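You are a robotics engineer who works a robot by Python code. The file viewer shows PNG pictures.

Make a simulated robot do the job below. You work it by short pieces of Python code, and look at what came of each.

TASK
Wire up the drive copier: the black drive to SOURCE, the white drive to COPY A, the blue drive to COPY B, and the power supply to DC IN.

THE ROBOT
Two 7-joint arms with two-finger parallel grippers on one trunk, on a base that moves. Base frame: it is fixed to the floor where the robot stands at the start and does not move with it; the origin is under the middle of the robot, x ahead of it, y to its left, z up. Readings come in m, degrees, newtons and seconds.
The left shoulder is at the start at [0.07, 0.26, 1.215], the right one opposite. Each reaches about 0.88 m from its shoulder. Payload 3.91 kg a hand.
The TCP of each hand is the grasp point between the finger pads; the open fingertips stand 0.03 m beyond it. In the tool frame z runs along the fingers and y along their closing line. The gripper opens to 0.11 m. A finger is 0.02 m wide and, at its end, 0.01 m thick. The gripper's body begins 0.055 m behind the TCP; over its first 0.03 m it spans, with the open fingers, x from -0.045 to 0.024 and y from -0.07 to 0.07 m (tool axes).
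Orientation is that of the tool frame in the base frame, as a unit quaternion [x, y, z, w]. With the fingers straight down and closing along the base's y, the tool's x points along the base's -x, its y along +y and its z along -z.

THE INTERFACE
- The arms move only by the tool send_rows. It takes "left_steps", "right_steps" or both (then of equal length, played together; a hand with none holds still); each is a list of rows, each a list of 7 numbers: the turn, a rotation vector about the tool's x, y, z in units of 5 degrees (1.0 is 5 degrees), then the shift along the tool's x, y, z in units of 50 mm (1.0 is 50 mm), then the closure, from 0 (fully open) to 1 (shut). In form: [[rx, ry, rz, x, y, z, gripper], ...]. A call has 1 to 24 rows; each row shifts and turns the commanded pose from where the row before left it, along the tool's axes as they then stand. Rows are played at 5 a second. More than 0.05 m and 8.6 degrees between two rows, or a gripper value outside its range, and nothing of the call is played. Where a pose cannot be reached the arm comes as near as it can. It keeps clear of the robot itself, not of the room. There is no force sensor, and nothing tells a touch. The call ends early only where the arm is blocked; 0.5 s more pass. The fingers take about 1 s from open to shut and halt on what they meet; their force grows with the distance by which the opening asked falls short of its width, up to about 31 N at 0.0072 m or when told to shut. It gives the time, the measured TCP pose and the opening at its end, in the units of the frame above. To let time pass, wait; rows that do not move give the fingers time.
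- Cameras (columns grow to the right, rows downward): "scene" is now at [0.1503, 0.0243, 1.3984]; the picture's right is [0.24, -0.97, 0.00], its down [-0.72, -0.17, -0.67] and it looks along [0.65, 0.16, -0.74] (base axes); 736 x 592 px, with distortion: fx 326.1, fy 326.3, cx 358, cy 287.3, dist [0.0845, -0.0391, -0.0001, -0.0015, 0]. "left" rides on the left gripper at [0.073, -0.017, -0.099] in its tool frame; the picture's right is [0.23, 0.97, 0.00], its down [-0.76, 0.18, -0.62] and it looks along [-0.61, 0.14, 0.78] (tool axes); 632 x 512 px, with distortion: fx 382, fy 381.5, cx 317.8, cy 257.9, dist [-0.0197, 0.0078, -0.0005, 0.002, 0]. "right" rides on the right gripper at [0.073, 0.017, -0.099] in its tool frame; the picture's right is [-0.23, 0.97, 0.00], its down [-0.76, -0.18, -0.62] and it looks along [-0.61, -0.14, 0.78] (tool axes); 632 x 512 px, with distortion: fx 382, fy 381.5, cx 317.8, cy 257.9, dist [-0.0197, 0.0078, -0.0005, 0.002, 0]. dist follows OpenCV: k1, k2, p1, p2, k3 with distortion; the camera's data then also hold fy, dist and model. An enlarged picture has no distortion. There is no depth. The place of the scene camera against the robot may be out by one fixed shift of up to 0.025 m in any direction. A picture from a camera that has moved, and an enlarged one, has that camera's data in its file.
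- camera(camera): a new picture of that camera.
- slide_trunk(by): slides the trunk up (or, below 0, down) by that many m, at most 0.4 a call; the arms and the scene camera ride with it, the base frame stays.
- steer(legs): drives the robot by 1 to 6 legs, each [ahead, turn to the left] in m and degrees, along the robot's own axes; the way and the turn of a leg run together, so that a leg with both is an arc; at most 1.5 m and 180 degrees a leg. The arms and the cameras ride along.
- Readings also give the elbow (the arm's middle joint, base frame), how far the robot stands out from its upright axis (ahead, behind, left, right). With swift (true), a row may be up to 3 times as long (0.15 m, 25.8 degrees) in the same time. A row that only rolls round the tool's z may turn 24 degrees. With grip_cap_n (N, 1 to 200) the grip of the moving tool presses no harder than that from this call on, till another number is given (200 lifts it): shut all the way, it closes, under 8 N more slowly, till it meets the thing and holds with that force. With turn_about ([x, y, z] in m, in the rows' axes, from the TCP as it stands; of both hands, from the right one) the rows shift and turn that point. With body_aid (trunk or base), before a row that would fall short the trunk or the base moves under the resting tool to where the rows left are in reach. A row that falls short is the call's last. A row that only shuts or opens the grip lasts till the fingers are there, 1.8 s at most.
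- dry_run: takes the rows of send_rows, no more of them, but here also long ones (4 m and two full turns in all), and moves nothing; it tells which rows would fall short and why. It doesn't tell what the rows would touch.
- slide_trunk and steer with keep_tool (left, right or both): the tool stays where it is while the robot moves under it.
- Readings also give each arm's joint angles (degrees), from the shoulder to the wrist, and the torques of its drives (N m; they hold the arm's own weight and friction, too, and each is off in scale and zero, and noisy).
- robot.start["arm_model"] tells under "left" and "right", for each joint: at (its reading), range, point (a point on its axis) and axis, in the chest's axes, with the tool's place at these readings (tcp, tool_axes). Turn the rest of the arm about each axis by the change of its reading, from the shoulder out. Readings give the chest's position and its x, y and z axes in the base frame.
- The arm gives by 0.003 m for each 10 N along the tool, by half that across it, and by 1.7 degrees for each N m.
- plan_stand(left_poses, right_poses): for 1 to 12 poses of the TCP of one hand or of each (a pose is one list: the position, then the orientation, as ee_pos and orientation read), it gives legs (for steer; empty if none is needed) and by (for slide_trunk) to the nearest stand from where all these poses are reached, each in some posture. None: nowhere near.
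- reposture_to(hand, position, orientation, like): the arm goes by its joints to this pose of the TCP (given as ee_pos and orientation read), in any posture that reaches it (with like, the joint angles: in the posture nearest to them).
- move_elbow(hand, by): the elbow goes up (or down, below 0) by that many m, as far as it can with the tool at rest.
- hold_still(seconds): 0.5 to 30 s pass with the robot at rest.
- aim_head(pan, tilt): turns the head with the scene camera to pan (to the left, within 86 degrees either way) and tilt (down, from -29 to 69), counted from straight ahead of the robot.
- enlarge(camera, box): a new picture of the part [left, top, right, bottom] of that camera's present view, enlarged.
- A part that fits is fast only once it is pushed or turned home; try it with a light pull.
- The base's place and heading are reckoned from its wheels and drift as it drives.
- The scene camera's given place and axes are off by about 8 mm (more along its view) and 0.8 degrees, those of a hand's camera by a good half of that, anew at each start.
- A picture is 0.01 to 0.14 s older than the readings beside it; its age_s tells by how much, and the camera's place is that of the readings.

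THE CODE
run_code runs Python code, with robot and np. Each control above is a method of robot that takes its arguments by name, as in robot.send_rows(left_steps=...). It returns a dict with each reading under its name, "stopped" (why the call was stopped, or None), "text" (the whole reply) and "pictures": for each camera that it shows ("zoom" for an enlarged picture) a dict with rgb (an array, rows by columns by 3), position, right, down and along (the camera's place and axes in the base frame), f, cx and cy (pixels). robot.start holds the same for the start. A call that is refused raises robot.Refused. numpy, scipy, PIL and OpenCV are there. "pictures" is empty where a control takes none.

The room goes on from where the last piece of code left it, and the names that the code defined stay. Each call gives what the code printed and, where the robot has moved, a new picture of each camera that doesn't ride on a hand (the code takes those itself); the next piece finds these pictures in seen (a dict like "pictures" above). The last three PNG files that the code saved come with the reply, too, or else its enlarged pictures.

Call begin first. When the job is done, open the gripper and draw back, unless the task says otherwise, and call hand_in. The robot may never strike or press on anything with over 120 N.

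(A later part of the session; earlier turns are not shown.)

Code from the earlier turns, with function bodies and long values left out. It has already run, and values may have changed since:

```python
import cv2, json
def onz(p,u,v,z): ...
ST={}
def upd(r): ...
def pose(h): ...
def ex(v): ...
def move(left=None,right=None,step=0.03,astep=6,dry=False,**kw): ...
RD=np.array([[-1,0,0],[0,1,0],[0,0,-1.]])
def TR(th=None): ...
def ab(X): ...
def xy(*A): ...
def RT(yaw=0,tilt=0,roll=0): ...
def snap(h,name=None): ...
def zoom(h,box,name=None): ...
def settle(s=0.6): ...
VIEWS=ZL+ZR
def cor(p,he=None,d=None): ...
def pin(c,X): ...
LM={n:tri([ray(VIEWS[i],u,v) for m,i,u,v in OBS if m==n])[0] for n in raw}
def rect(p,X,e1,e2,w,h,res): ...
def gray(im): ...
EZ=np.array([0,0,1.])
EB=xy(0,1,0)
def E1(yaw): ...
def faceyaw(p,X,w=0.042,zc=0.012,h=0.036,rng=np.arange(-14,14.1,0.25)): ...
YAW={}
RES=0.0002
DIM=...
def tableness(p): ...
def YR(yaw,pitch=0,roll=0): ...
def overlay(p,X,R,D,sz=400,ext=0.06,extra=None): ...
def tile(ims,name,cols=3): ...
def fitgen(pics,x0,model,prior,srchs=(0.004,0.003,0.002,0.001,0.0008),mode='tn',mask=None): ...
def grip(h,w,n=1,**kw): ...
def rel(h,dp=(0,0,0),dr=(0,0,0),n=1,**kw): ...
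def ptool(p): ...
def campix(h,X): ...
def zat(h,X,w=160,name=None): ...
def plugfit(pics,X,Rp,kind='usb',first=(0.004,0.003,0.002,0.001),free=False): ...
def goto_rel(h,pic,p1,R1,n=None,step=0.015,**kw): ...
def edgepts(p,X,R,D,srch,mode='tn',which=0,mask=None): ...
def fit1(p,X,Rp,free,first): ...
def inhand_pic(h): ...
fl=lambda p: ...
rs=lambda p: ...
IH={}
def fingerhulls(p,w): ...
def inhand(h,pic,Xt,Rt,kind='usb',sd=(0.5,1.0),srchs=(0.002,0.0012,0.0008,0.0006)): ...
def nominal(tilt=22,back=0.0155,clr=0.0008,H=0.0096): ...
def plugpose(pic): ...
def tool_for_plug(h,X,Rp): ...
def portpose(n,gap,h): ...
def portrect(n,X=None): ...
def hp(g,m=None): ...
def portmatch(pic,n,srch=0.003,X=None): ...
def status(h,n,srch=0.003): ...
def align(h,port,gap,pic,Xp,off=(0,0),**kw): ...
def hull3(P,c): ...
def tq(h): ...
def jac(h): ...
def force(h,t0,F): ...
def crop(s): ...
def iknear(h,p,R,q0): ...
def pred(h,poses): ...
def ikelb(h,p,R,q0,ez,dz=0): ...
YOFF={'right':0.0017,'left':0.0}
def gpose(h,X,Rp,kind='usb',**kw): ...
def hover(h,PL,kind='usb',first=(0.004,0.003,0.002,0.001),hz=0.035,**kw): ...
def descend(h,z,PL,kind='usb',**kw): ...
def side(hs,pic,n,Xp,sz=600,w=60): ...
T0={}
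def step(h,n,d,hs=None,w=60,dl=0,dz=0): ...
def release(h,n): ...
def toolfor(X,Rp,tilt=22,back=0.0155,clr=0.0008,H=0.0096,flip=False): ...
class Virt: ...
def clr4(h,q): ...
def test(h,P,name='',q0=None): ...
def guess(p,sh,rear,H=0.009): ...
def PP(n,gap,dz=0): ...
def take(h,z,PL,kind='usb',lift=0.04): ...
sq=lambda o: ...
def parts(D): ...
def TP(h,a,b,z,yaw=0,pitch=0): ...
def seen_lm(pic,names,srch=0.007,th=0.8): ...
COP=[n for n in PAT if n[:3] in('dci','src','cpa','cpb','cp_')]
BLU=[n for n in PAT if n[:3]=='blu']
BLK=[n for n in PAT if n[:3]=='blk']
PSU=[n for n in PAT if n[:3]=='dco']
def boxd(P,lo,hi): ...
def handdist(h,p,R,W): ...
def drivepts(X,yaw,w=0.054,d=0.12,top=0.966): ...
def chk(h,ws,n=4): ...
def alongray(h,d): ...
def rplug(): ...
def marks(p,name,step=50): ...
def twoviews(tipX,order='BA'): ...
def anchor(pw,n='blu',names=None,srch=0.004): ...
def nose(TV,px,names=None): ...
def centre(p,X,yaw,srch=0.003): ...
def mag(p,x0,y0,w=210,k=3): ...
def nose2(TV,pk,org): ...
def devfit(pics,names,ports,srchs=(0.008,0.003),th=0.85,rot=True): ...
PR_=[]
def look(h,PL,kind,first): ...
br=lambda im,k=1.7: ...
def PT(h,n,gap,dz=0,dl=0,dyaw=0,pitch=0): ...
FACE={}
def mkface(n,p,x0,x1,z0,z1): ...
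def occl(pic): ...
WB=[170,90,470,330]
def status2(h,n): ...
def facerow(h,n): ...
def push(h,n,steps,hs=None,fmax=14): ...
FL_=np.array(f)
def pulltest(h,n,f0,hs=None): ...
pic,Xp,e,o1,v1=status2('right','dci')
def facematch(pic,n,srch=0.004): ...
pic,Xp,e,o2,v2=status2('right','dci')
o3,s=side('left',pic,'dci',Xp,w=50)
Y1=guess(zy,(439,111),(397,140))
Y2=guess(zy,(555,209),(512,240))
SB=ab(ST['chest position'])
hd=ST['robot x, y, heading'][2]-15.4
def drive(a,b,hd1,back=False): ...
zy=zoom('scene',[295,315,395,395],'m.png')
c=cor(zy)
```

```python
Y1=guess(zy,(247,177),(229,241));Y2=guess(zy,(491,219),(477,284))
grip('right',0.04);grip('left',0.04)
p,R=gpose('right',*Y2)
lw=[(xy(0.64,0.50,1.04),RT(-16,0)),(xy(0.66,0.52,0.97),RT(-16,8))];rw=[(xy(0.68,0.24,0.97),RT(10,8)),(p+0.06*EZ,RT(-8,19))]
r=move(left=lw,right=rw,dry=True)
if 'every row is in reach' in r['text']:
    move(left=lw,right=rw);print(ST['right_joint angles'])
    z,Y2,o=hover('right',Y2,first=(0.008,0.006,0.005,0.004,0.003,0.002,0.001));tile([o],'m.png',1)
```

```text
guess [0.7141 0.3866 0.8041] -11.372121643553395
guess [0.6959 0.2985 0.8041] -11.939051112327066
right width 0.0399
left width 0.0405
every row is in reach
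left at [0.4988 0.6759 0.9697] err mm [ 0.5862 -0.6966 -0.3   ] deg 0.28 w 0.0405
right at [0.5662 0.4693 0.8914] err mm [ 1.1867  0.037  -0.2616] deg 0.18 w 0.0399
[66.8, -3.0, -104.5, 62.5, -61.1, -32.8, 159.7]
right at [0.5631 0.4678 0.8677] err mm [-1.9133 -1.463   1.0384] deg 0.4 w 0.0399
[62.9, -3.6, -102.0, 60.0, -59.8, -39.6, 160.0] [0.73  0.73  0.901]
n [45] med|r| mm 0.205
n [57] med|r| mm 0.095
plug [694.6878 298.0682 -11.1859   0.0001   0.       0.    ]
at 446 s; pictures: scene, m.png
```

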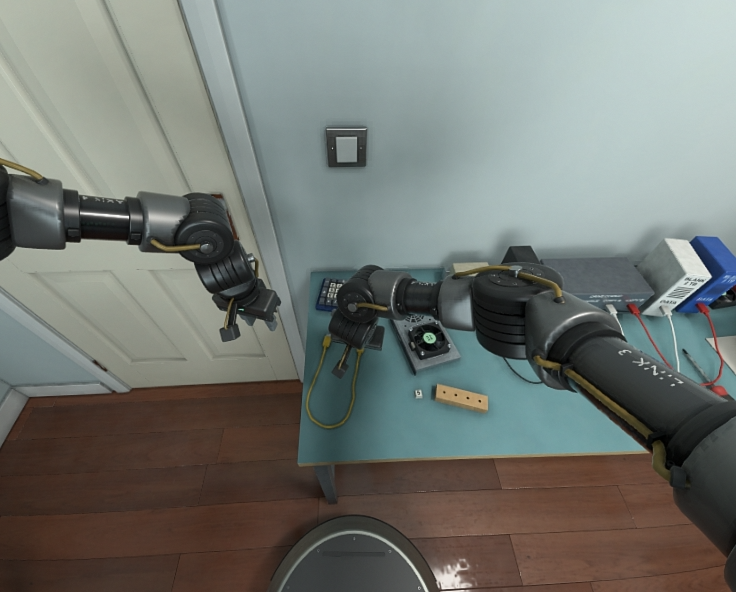

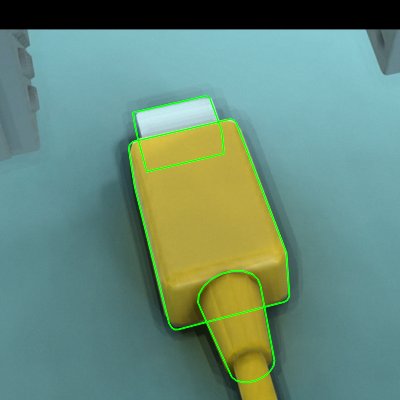

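```python
t0=tq('right');z,Y2,os_=descend('right',z,Y2);print(force('right',t0,TR()))
o_,R_=ptool(z);print('table-based',R_.T@(Y2[0]-o_))
g0,g1,oR=take('right',z,Y2);print(IH['right'][0]);gR=g1
w=TP('right',0.68,0.215,0.885,-4,8);move(right=w,step=0.012);print(ST['right_joint angles'])
p,R=gpose('left',*Y1);move(left=(p+0.08*EZ+0.02*EB,RT(-12,18)))
z,Y1,o=hover('left',Y1,first=(0.006,0.005,0.004,0.003,0.002,0.001))
tile([crop(g0),crop(g1),sq(oR),sq(o)],'m.png',2)
```

```text
n [42] med|r| mm 0.195
n [55] med|r| mm 0.092
plug [697.1573 298.2754 -10.068    0.0001  -0.       0.    ]
n [41] med|r| mm 0.031
n [53] med|r| mm 0.067
plug [694.3824 298.452  -11.0289   0.0001   0.       0.    ]
off [ 1.79   -0.1724 -1.4162] [-0.0343  0.036   0.6258]
[ 0.3867  0.3877 -0.9052]
table-based [-0.0134  0.0016  0.0336]
right width 0.0228
right width 0.016
n [30] med|r| mm 0.121
in hand shift [ 0.4105 -0.381  -0.221   0.0192  0.4191 -0.8586]
[-0.0137  0.0013  0.0339]
right at [0.578  0.3826 0.9147] err mm [0.4034 0.6801 0.2197] deg 0.46 w 0.016
[64.3, 12.9, -90.2, 77.9, -70.9, -36.0, 151.5]
left at [0.5536 0.5794 0.9115] err mm [-0.3671  1.7101 -0.1616] deg 0.42 w 0.0405
left at [0.5615 0.5572 0.8654] err mm [ 2.2218 -1.208  -1.2616] deg 0.27 w 0.0405
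[70.6, 7.9, -116.9, 72.5, -42.7, -28.1, 141.8] [1.207 0.99  0.986]
n [45] med|r| mm 0.222
n [57] med|r| mm 0.117
plug [715.5903 386.0133 -10.3235   0.0001   0.      -0.    ]
at 459 s; pictures: scene, m.png
```

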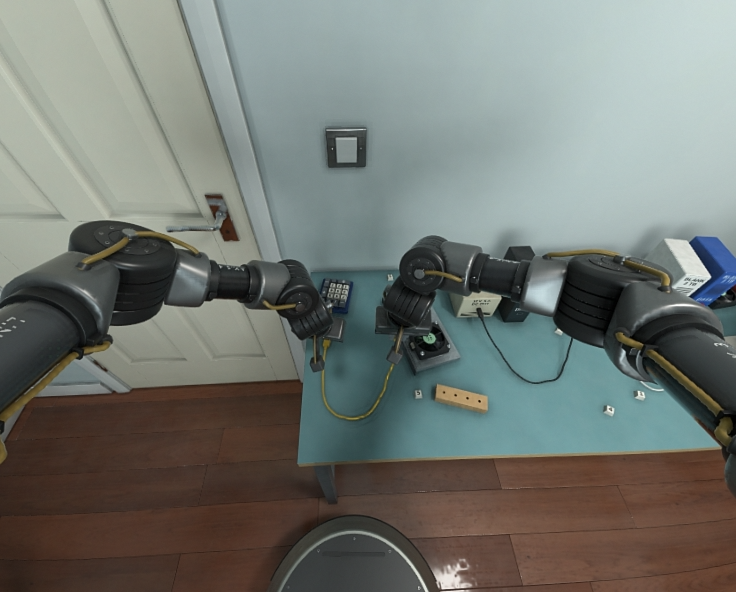

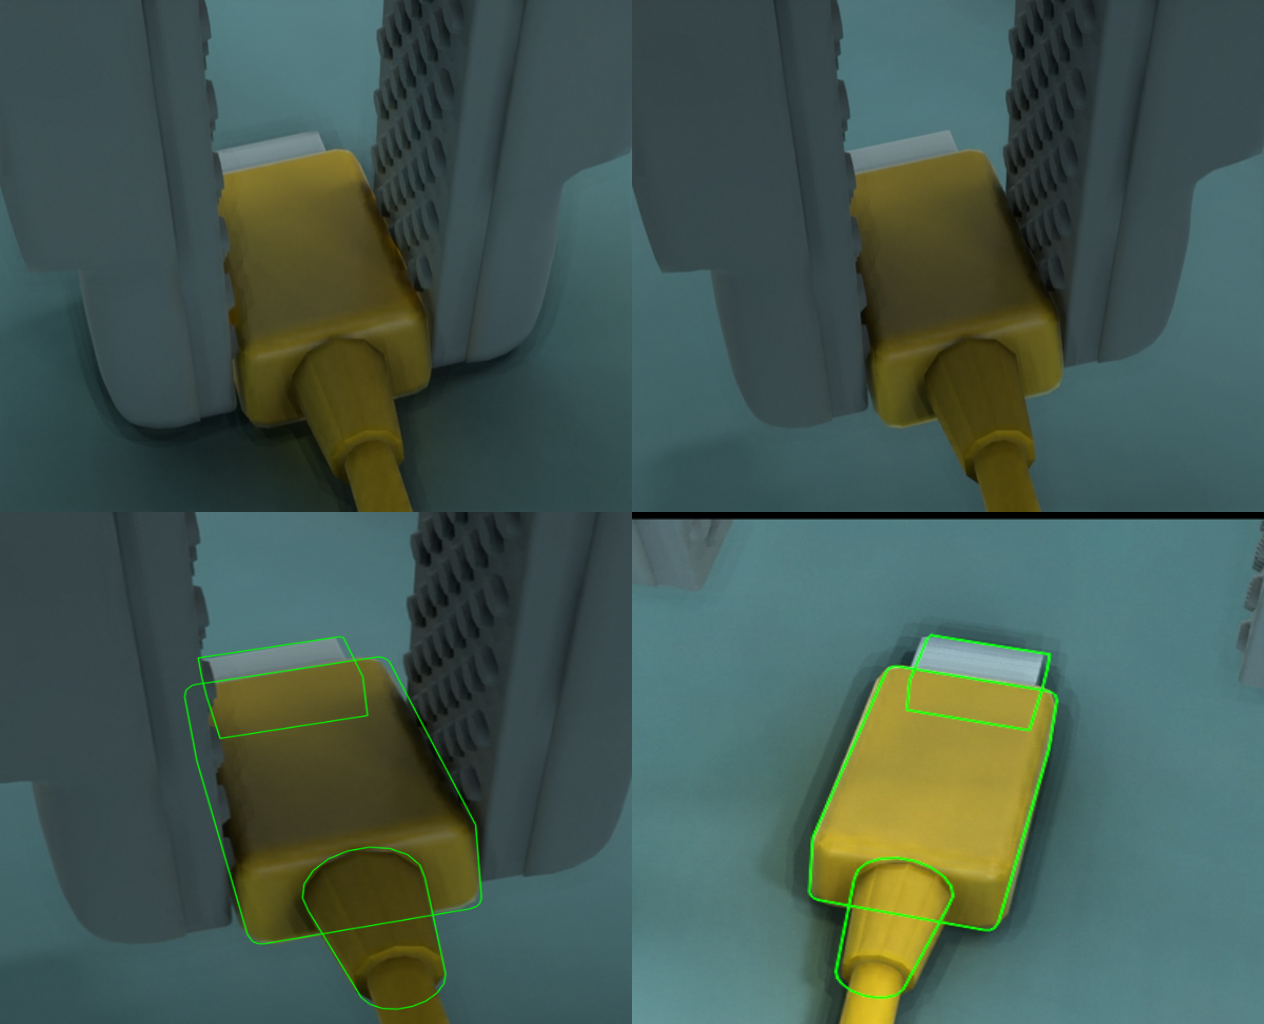

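```python
def inhand2(h,pic,zt,pitch,kind='usb',yaw=-0.15):
    o,R=ptool(pic);D=DIM[kind];near=fingerhulls(pic,D['W'])[1 if h=='right' else 0]
    mask=lambda m: cv2.pointPolygonTest(near,(float(m[0]),float(m[1])),True)>0
    Rt=(ex([0,-np.radians(pitch),0])@RD).T@ex([0,0,np.radians(yaw)])
    mt=lambda x:(np.array([x[0]/1e3,YOFF[h]+x[1]/1e3,zt]),Rt)
    def model(x): a,b=mt(x);return o+R@a,R@b,D
    x=fitgen([pic],[-14.5,0],model,lambda x:[3*x[1]]*4,(0.002,0.0012,0.0008),'g',mask);print(x);IH[h]=(*mt(x),kind);return overlay(pic,*model(x),600,0.04)
oR=inhand2('right',gR,0.0354,21.8)
t0=tq('left');z,Y1,os_=descend('left',z,Y1,clr=0.0011);print(force('left',t0,TR()))
o_,R_=ptool(z);print('table-based',R_.T@(Y1[0]-o_))
g0,gL,oL=take('left',z,Y1);print(IH['left'][0])
oL=inhand2('left',gL,0.0358,21.8)
tile([oL,oR],'m.png',2)
```

```text
n [29] med|r| mm 0.086
[-14.6673  -0.0898]
n [43] med|r| mm 0.124
n [55] med|r| mm 0.074
plug [714.8016 386.825  -10.1481   0.0001   0.      -0.    ]
n [42] med|r| mm 0.098
n [54] med|r| mm 0.102
plug [715.8998 386.5565 -10.5332   0.0001  -0.      -0.    ]
off [-1.234  -0.6664  1.0122] [ 0.0298 -0.0851  0.4911]
[ 0.768  -0.7258 -2.606 ]
table-based [-0.0151  0.0025  0.0373]
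left width 0.0226
left width 0.0158
n [42] med|r| mm 0.057
in hand shift [ 0.6242  0.2336  0.0521  0.0744 -1.9866 -0.0422]
[-0.0157  0.0023  0.0375]
n [42] med|r| mm 0.109
[-14.4311  -0.0359]
at 467 s; pictures: scene, m.png
```

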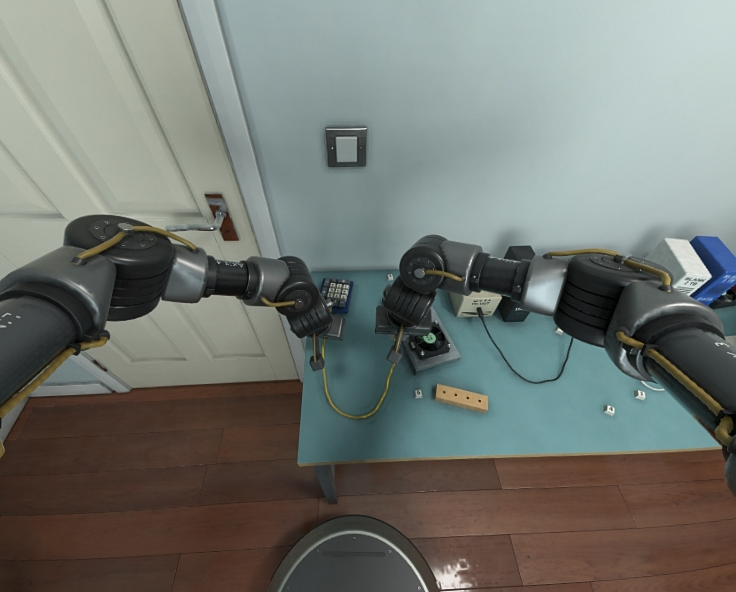

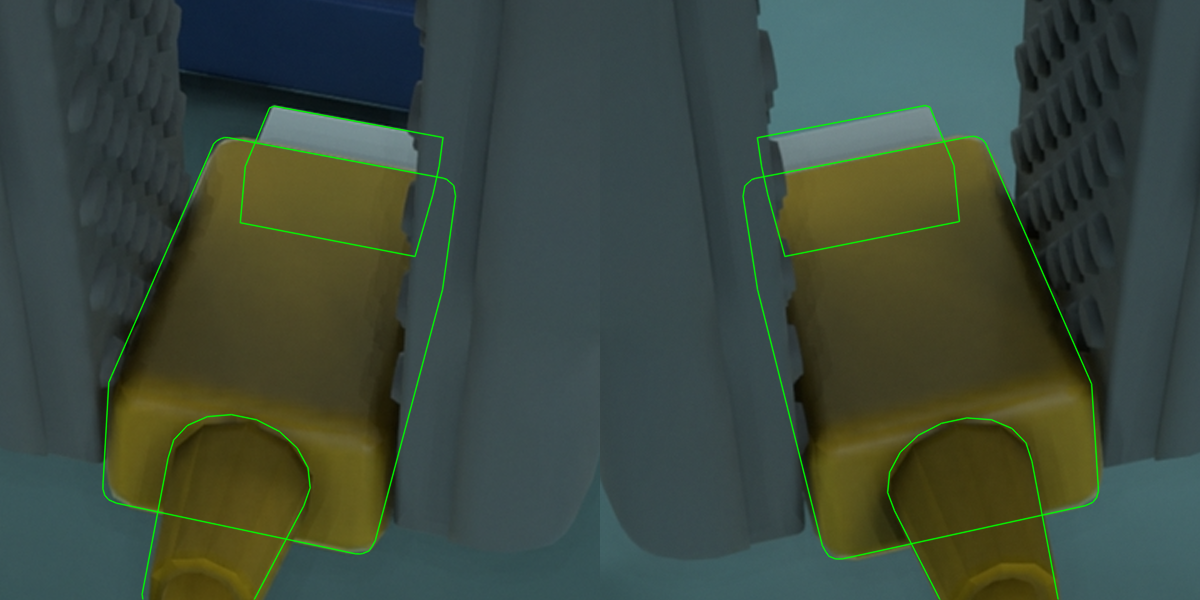

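```python
Lw=[TP('left',0.69,0.40,0.90,-14,7),TP('left',0.65,0.41,0.98,-18,14),TP('left',0.635,0.415,1.07,-20,17)]
Rw=[TP('right',0.675,0.22,0.91,5,9),TP('right',0.65,0.22,0.98,14,14),TP('right',0.635,0.22,1.07,18,17)]
r=move(left=Lw,right=Rw,step=0.02,dry=True)
if 'every row is in reach' in r['text']:
    move(left=Lw,right=Rw,step=0.015);settle(1.0);print(ST['left_joint angles'],ST['right_joint angles'],ST['stands out'])
```

```text
every row is in reach
left at [0.4843 0.5686 1.1025] err mm [-0.2087  0.6062 -1.9653] deg 0.45 w 0.0158
right at [0.5403 0.3683 1.1031] err mm [ 0.2684 -1.3523 -0.9473] deg 0.4 w 0.016
[98.8, 15.8, -107.9, 104.9, -71.0, -0.2, 159.9] [98.7, 15.0, -107.8, 103.6, -71.0, -0.1, 158.3] [0.55, 0.284, 0.4, 0.394]
at 472 s; pictures: scene
```

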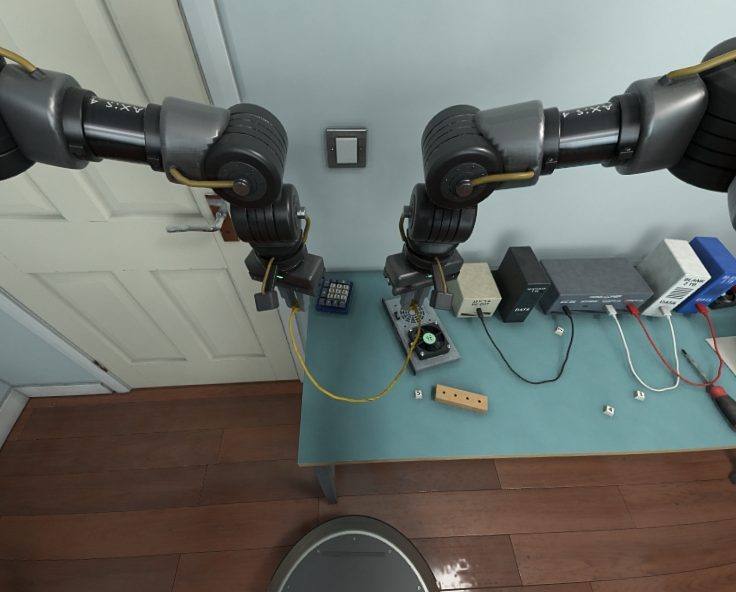

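```python
drive(0.155,-0.205,0,back=True);settle(1.0);print(ab(pose('left')[0]),ab(pose('right')[0]),ST['left_width'],ST['right_width'])
a=snap('left');b=snap('right');tile([crop(a),crop(b)],'m.png',2)
```

```text
[0.219, -0.1545, 16.5] [ 0.1707 -0.2081  1.3893] None
[ 0.6708 -0.0926  1.1044] [ 0.6791 -0.2992  1.1038] 0.0158 0.016
at 485 s; pictures: scene, m.png
```

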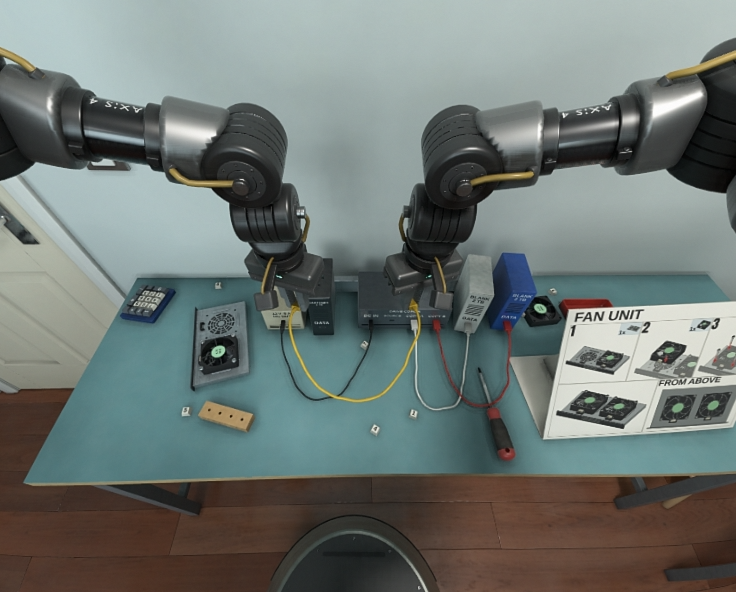

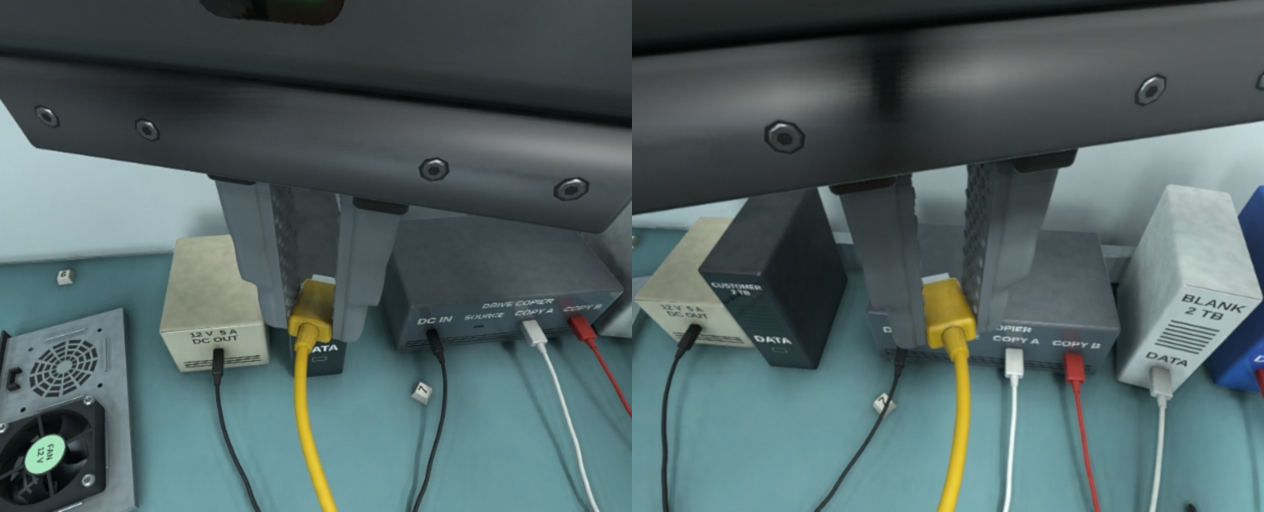

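```python
d1=onz(cor(a),631-479,511-326,LM['src'][2])-LM['src'];d2=onz(cor(b),631-147,511-351,LM['blk'][2])-LM['blk'];print(ab(d1),ab(d2))
for n in COP: LM[n]=LM[n]+d1
for n in BLK+PSU: LM[n]=LM[n]+d2
for n in BLU+['wht']: LM[n]=LM[n]+d1
pc=[zat('left',LM['src'],190),zat('right',LM['cpa'],190)];pk=[zat('right',LM['blk']+0.01*EZ,110)];pp=[zat('left',LM['dco']+0.02*EZ,120),zat('right',LM['dco']+0.02*EZ,110)]
devfit(pc,COP,['dci','src','cpa','cpb']);devfit(pk,BLK,['blk'],rot=False);devfit(pp,PSU,['dco'],rot=False)
print([faceyaw(pc[0],LM['src']),faceyaw(pc[1],LM['cpa']+0.02*EZ,h=0.018,zc=0.0),faceyaw(pk[0],LM['blk']),faceyaw(pp[0],LM['dco']+0.025*EZ,h=0.024,zc=0)])
tile([crop(p) for p in pc+pk+pp[:1]],'m.png',2)
```

```text
[0.0097 0.0017 0.    ] [-0.0007  0.0043 -0.    ]
19 obs; shift [-0.671   1.4113 -0.583 ] rms mm 1.4225912122931288
15 obs; shift [-0.0324 -0.0821 -0.0484] rms mm 0.5875379388226549
dci [ 0.8014 -0.2316  0.8442] 0.16857340965348871
src [ 0.8016 -0.287   0.8442] 0.16857340965348871
cpa [ 0.8017 -0.3442  0.8443] 0.16857340965348871
cpb [ 0.8018 -0.4013  0.8443] 0.16857340965348871
4 obs; shift [1.794  1.0341 0.    ] rms mm 0.8574491664172712
4 obs; shift [0.0073 0.0062 0.    ] rms mm 0.08855593739612355
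blk [ 0.7724 -0.1078  0.8446] 1.5000157625107322
5 obs; shift [ 3.5274 -1.615   0.    ] rms mm 3.679795173970909
5 obs; shift [0.0117 0.0064 0.    ] rms mm 0.17724835600156957
dco [ 0.7899 -0.0051  0.8446] 1.5000628580454005
[np.float64(1.25), np.float64(1.25), np.float64(2.0), np.float64(2.0)]
at 485 s; pictures: m.png
```

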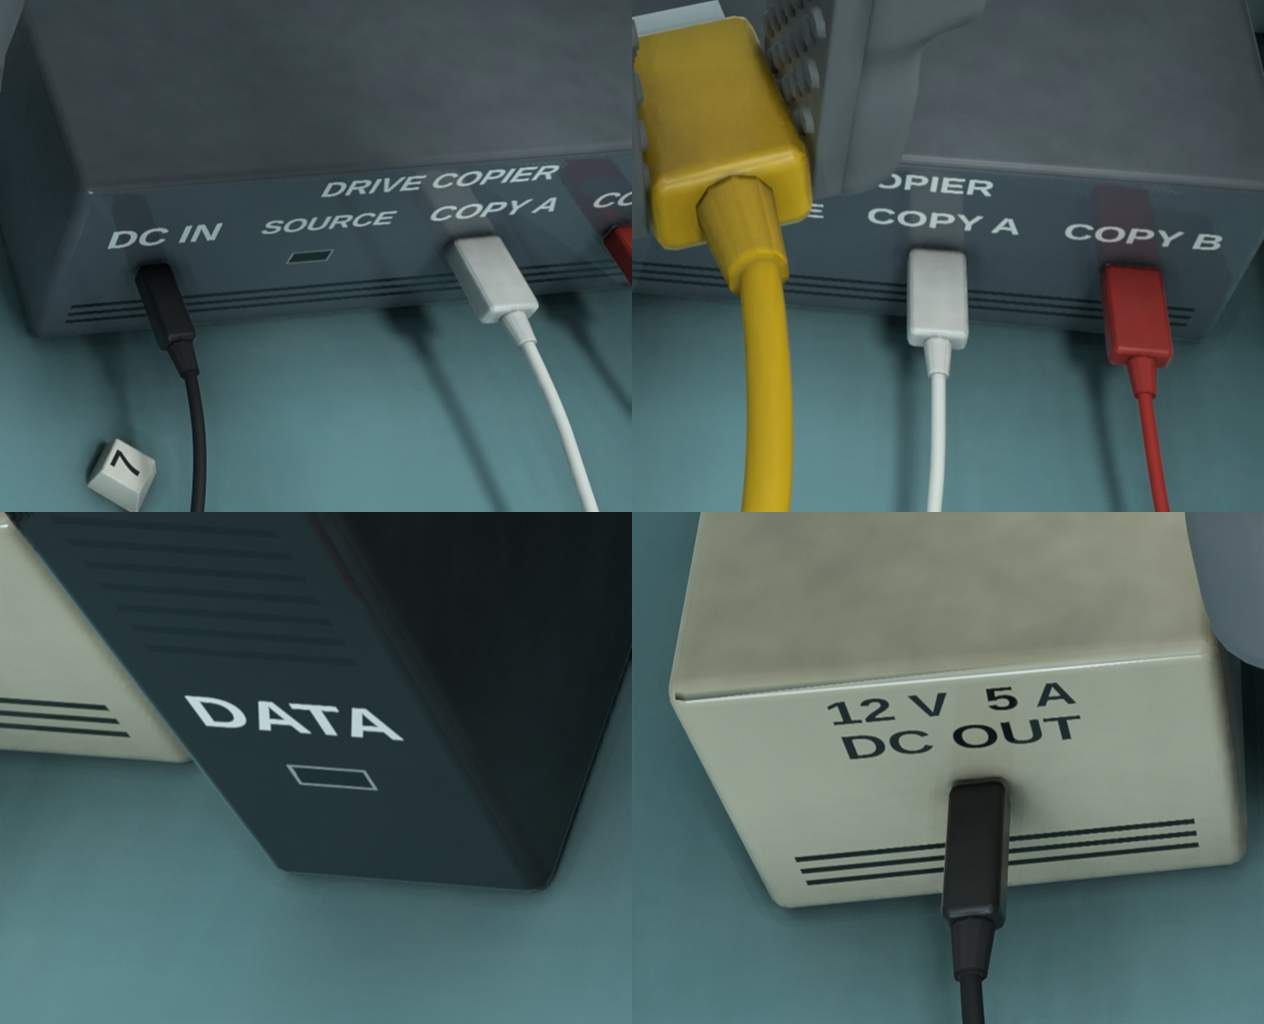

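```python
for n in('dci','src','cpa','cpb'): YAW[n]=1.2
YAW['blk']=2.0
DW=np.vstack([drivepts(LM['blu'],YAW['blu']),drivepts(LM['wht'],-10.5),drivepts(LM['blk'],2.0),drivepts((LM['src']+LM['cpa'])/2,1.2,w=0.24,top=0.896)])
Lw=[PT('left','blk',0.02,0.16,dyaw=-14,pitch=13),PT('left','blk',0.016,0.075,dyaw=-5,pitch=6)]
Rw=[PT('right','src',0.025,0.16,dyaw=13,pitch=13),PT('right','src',0.016,0.075,dyaw=5,pitch=6)]
chk('left',Lw+[PT('left','blk',0.015,0.0),PT('left','blk',-0.0095)],8);chk('right',Rw+[PT('right','src',0.015,0.0),PT('right','src',-0.0095)],8)
r=move(left=Lw+[PT('left','blk',0.015,0.0)],right=Rw+[PT('right','src',0.015,0.03)],step=0.02,dry=True)
if 'every row is in reach' in r['text']:
    move(left=Lw,right=Rw,step=0.012);settle();print(ST['left_joint angles'],ST['right_joint angles'])
    pk=[zoom('left',WB)];pc=[zoom('right',[60,40,570,330])]
    zoom('scene',[280,340,460,460],'l.png');tile([crop(pk[0]),crop(pc[0])],'m.png',2)
```

```text
left [ 0.723 -0.107  1.038] card ('body', 424) drives ('fing', 51)
left [ 0.723 -0.11   0.95 ] card ('body', 422) drives ('fing', 26)
left [ 0.721 -0.112  0.872] card ('body', 421) drives ('motor', 24)
left [ 0.746 -0.111  0.872] card ('body', 422) drives ('motor', 3)
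right [ 0.748 -0.294  1.037] card ('body', 233) drives ('fing', 117)
right [ 0.753 -0.292  0.949] card ('body', 233) drives ('fing', 39)
right [ 0.75  -0.29   0.872] card ('body', 237) drives ('fing', 28)
right [ 0.775 -0.289  0.872] card ('j6', 249) drives ('fing', 4)
every row is in reach
left at [0.7259 0.0877 0.9495] err mm [-0.4602  1.2464 -0.6155] deg 0.3 w 0.0158
right at [ 0.803  -0.0814  0.9491] err mm [-0.1142 -0.021  -0.1942] deg 0.27 w 0.016
[80.9, 9.8, -114.5, 85.2, -58.4, -21.7, 160.8] [81.3, 9.7, -115.2, 79.8, -55.6, -18.5, 154.4]
at 490 s; pictures: scene, l.png, m.png
```

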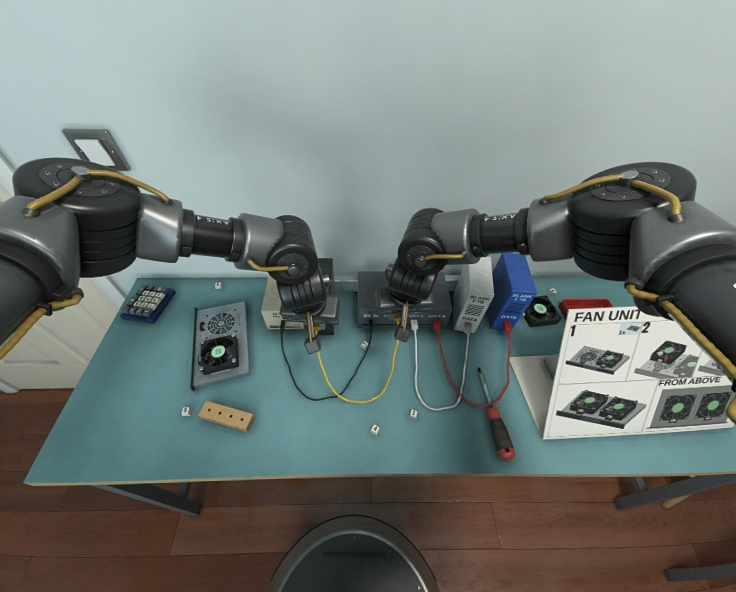

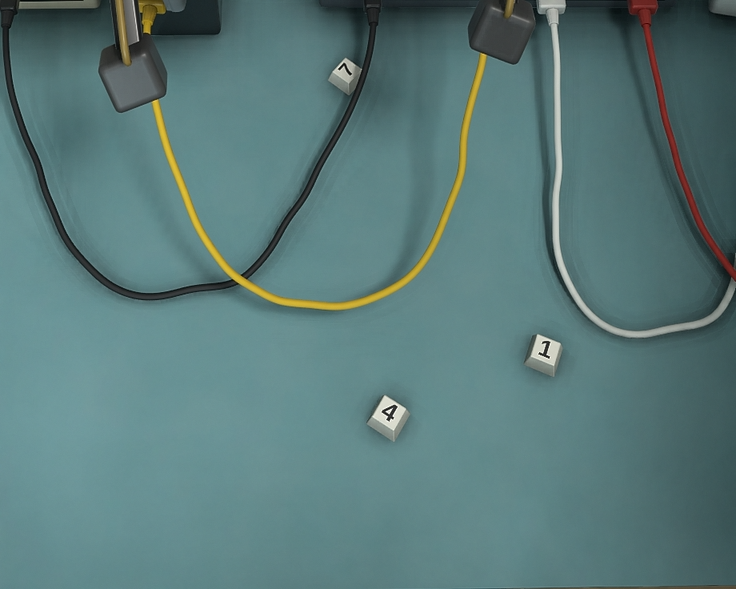

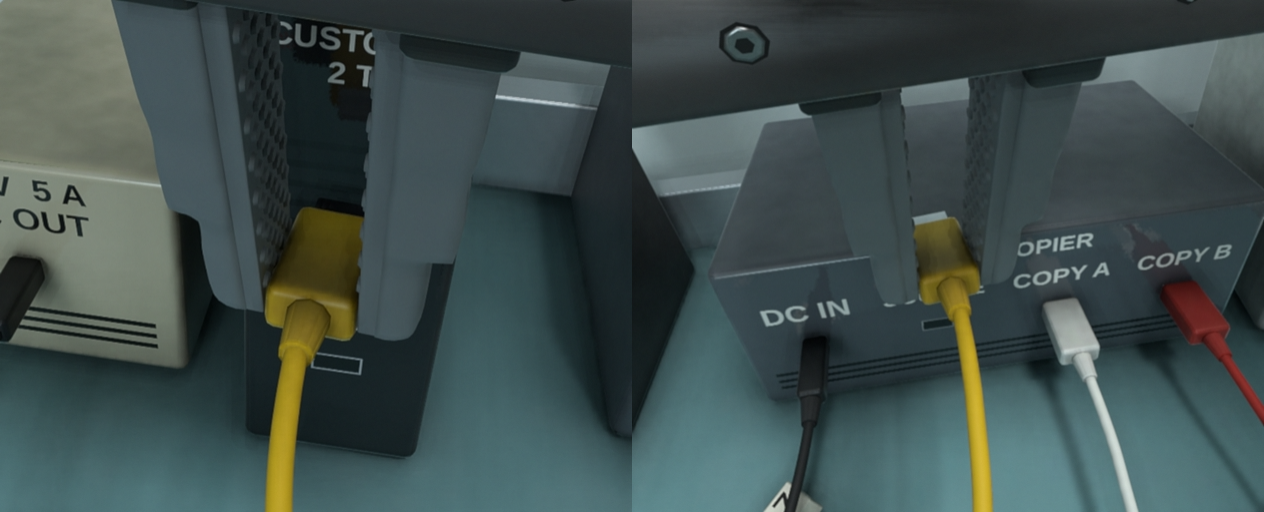

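```python
devfit(pk,BLK,['blk'],srchs=(0.004,),rot=False,th=0.8);devfit(pc,COP,['dci','src','cpa','cpb'],srchs=(0.005,0.003),rot=False)
move(left=PT('left','blk',0.018,0.0),right=PT('right','src',0.018,0.03),step=0.01);settle();print(ST['left_joint angles'],ST['right_joint angles'])
pic,Xp,e,o1=status('left','blk');align('left','blk',0.010,pic,Xp);settle()
pic,Xp,e,o2=status('left','blk');align('left','blk',0.005,pic,Xp);settle()
pic,Xp,e,o3=status('left','blk')
tile([br(o1),br(o2),br(o3)],'m.png',2)
```

```text
Traceback (most recent call last):
  File "code116", line 2, in <module>
    devfit(pk,BLK,['blk'],srchs=(0.004,),rot=False,th=0.8);devfit(pc,COP,['dci','src','cpa','cpb'],srchs=(0.005,0.003),rot=False)
    ~~~~~~^^^^^^^^^^^^^^^^^^^^^^^^^^^^^^^^^^^^^^^^^^^^^^^^
  File "code85", line 13, in devfit
    s=least_squares(f,np.zeros(3),loss='soft_l1',f_scale=0.5);x=s.x
  File "code85", line 12, in f
    def f(x): return np.r_[np.concatenate([(pin(c,T(x,LM[n]))[0]-uv)/c['f']*np.linalg.norm(LM[n]-c['position'])*1e3 for n,c,uv in O]),x[2]*(0.01 if rot else 100)]
                           ~~~~~~~~~~~~~~^^^^^^^^^^^^^^^^^^^^^^^^^^^^^^^^^^^^^^^^^^^^^^^^^^^^^^^^^^^^^^^^^^^^^^^^^^^^^^^^^^^^^^^^^^^^
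ValueError: need at least one array to concatenate
at 490 s; pictures: none, as the robot has not moved
```

```python
Xp,sc=portmatch(pk[0],'blk',0.005);c=cor(pk[0]);Y=onz(c,*pin(c,Xp)[0],LM['blk'][2]);print(sc,ab(Y-LM['blk'])*1e3)
if sc>0.6:
    d=(Y-LM['blk'])*0.7
    for n in BLK: LM[n]=LM[n]+d
devfit(pc,COP,['dci','src','cpa','cpb'],srchs=(0.005,0.003),rot=False)
move(left=PT('left','blk',0.018,0.0),right=PT('right','src',0.018,0.03),step=0.01);settle();print(ST['left_joint angles'],ST['right_joint angles'])
pic,Xp,e,o1=status('left','blk');align('left','blk',0.010,pic,Xp);settle()
pic,Xp,e,o2=status('left','blk');align('left','blk',0.005,pic,Xp);settle()
pic,Xp,e,o3=status('left','blk')
tile([br(o1),br(o2),br(o3)],'m.png',2)
```

```text
0.9724977 [3.1242 0.5208 0.    ]
8 obs; shift [-1.2871  1.0644  0.0003] rms mm 1.1426999260148234
6 obs; shift [0.2579 0.1259 0.0001] rms mm 0.4219513861782785
dci [ 0.8003 -0.2305  0.8442] 1.2004253139547485
src [ 0.8006 -0.2858  0.8442] 1.2004253139547485
cpa [ 0.8007 -0.343   0.8443] 1.2004253139547485
cpb [ 0.8008 -0.4001  0.8443] 1.2004253139547485
left at [0.7256 0.0839 0.8709] err mm [ 1.3472 -0.0284 -1.5786] deg 0.33 w 0.0158
right at [ 0.7957 -0.0789  0.902 ] err mm [-0.4854  1.1276  0.3528] deg 0.34 w 0.016
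[68.6, 9.0, -111.8, 76.5, -51.2, -35.0, 154.5] [74.2, 8.9, -114.7, 77.2, -51.6, -29.4, 155.8]
blk score 0.93 port seen off [-0.      1.1228  0.9672] tip-port mm [-16.2731  -0.6774  -0.8843] ang [ 0.014  -0.0876 -0.3497]
blk score 0.93 port seen off [ 0.     -0.6056  0.1472] tip-port mm [-10.8873   0.7172   0.5396] ang [-0.0769  0.0611  0.0079]
blk score 0.87 port seen off [-0.     -0.2624  0.406 ] tip-port mm [-3.8849 -0.3575 -0.502 ] ang [0.012  0.1069 0.0885]
at 495 s; pictures: scene, m.png
```

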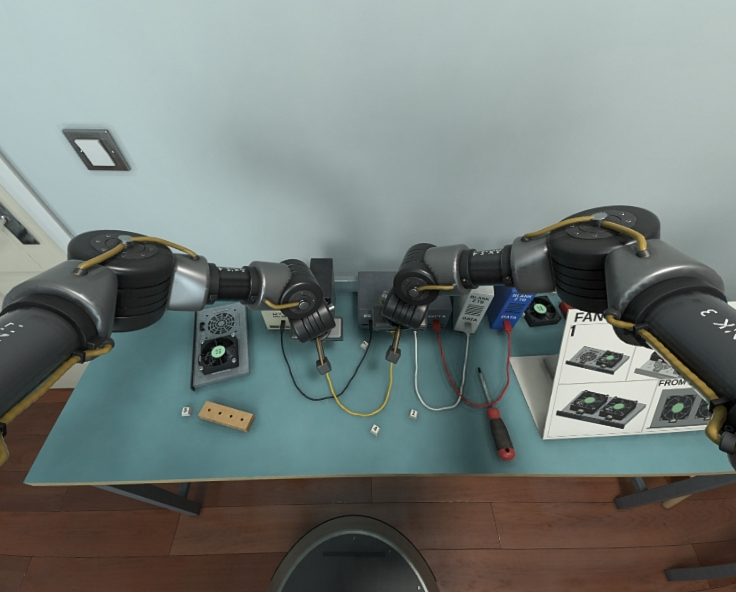

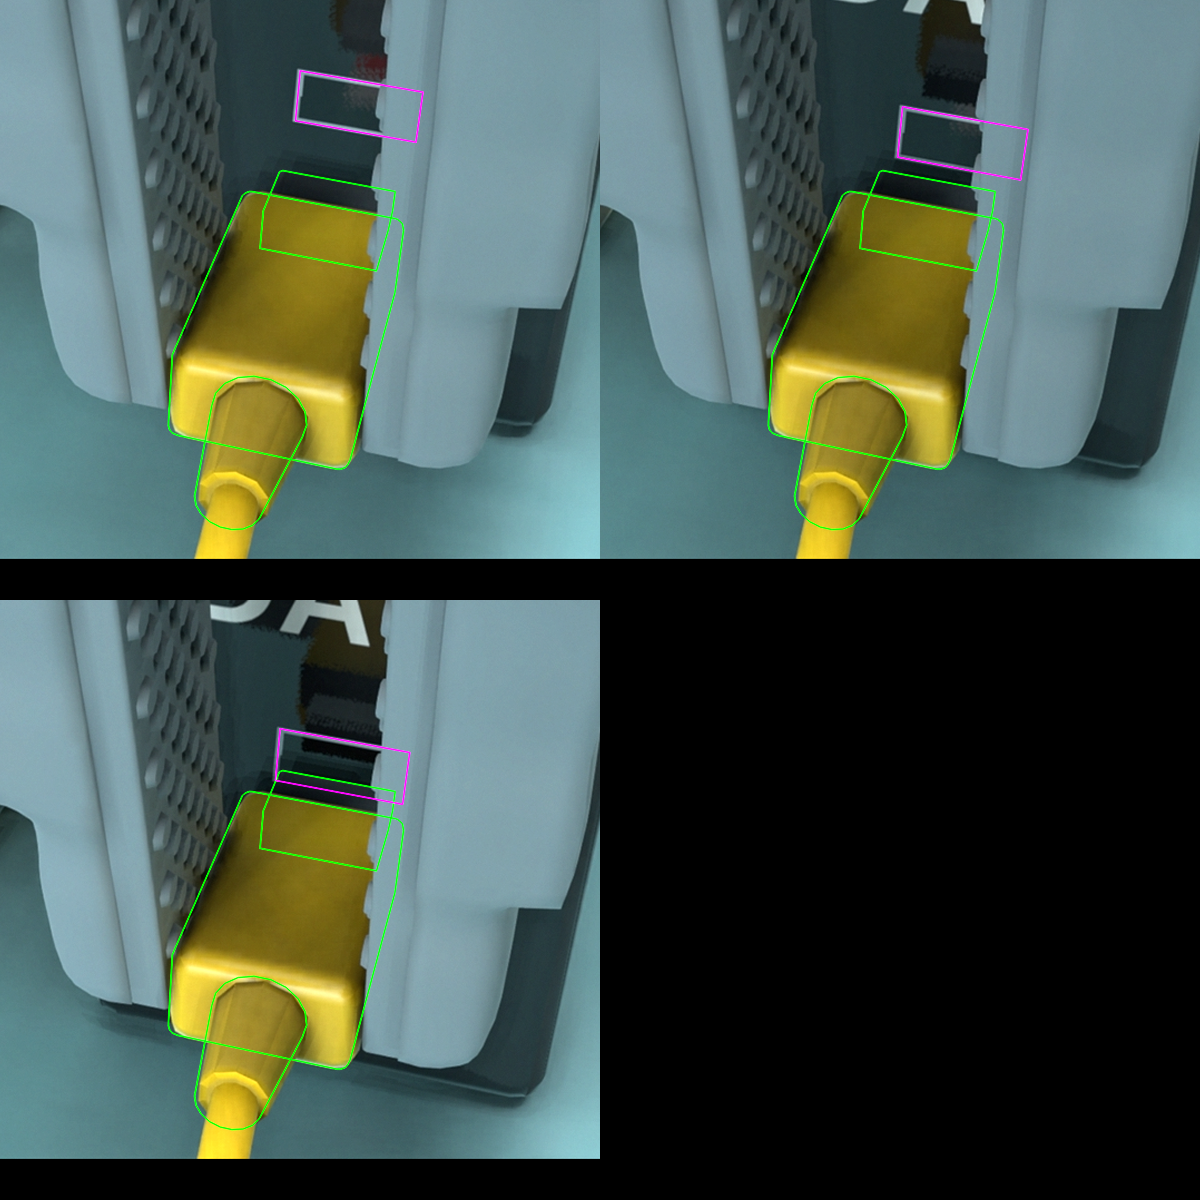

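```python
def mkface2(n,p,X,yaw,x0,x1,z0,z1):
    e=E1(yaw);X,sc=centre(p,X,yaw,0.004);print(n,sc)
    off=((x0+x1)/2,(z0+z1)/2);FACE[n]=(off,gray(rect(p,X+off[0]*e+off[1]*EZ,e,-EZ,x1-x0,z1-z0,RES)[0]))
mkface2('blk',VIEWS[2],xy(0.7703,-0.1121,0.8446),1.5,-0.022,0.022,-0.008,0.028)
mkface2('src',PR_[1],xy(0.7923,-0.29,0.8442),0.8,-0.025,0.025,-0.008,0.028)
T0['left']=tq('left');ims=[]
for d,dl in ((0.002,0.0003),(0.003,0),(0.003,0),(0.002,0)):
    g,f,im,own=step('left','blk',d,dl=dl);ims.append(br(own,1.5));print(facerow('left','blk'))
    if f[0]>6 or abs(f[1])>3.5 or abs(f[2])>3.5: break
tile(ims,'m.png',2);FL_[:]=f
```

```text
blk 0.98606104
src 0.98531467
step 2.0 shoulder [-13.3  -0.7   0.3] force [ 0.2 -0.2 -0.5]
(13.061216844548285, np.float32(0.81391484))
step 3.0 shoulder [-9.9 -0.   0.8] force [ 0.9 -0.8 -0.2]
(9.042418889382363, np.float32(0.6199911))
step 3.0 shoulder [-7.3 -1.4  0.4] force [ 3.8 -0.9 -1.3]
(7.192174003032618, np.float32(0.55677503))
step 2.0 shoulder [-8.4 -0.8  0.4] force [ 5.9 -1.2 -0.8]
(6.9964036943088175, np.float32(0.61203796))
at 500 s; pictures: scene, m.png
```

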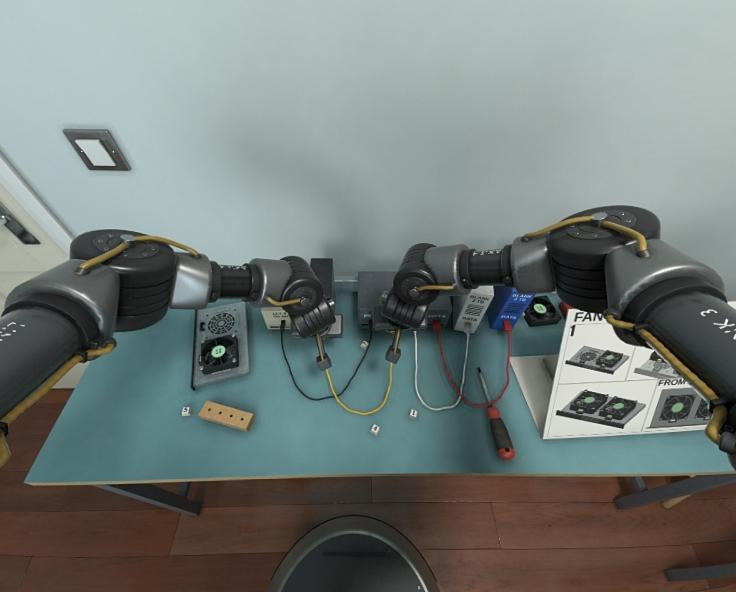

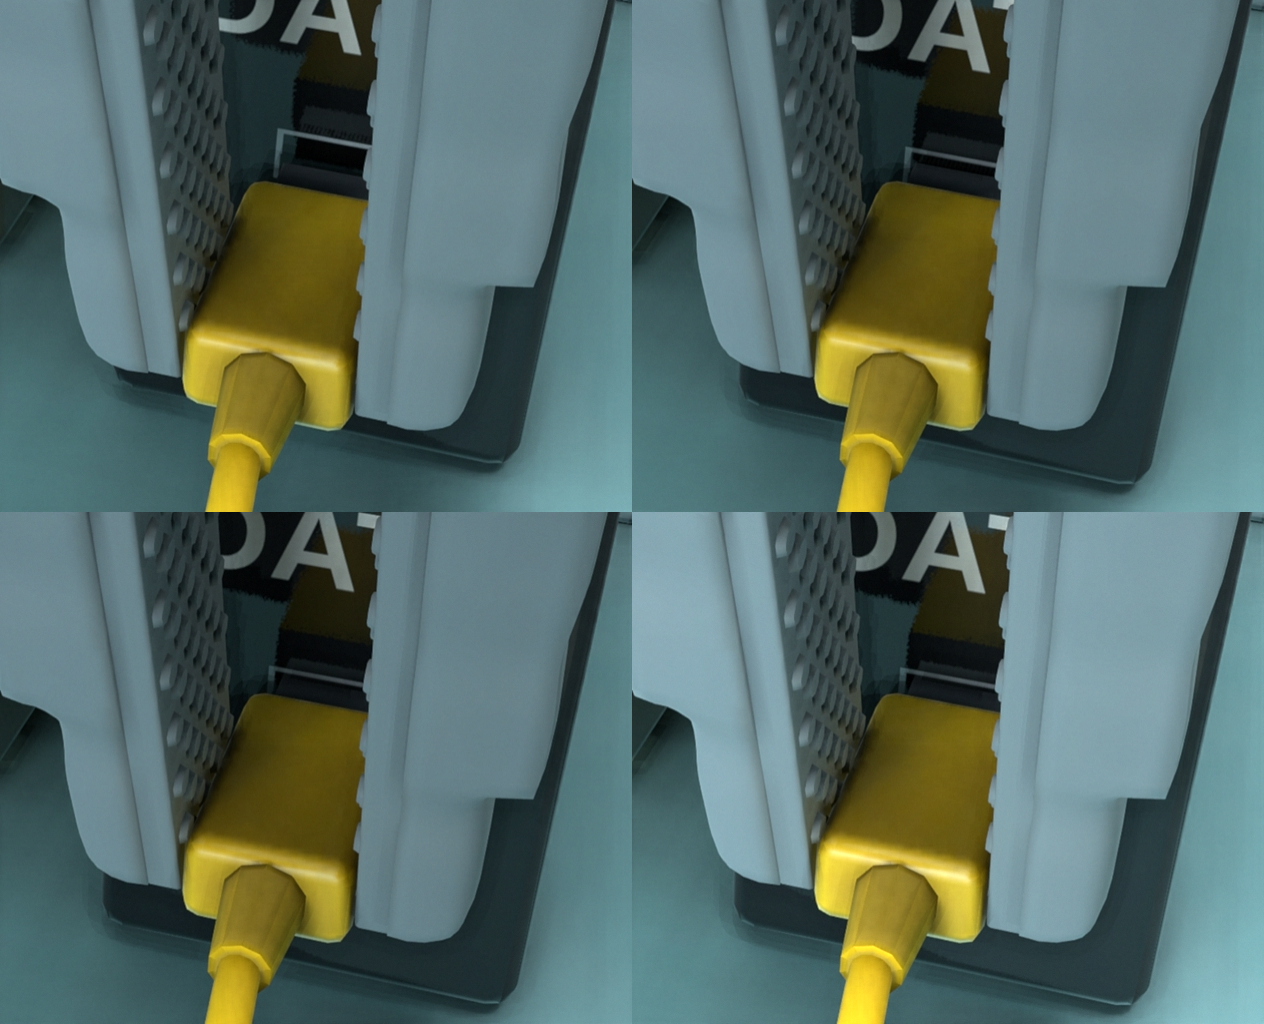

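```python
ims=push('left','blk',[0.002]*4,fmax=12);tile(ims[-4:],'m.png',2)
```

```text
step 2.0 shoulder [-7.3 -1.2  0.8] force [ 7.6 -1.2 -1.3]
    gap by picture 5.99 (0.77)
step 2.0 shoulder [-4.5  0.4  0.1] force [ 9.7 -1.3 -3.4]
    gap by picture 4.96 (0.84)
step 2.0 shoulder [-1.7 -0.3  0.3] force [ 8.1 -0.9 -0.9]
    gap by picture 2.41 (0.89)
step 2.0 shoulder [-1.3 -0.1 -0.3] force [ 8.6 -0.8 -1.1]
    gap by picture 0.68 (0.92)
at 504 s; pictures: scene, m.png
```

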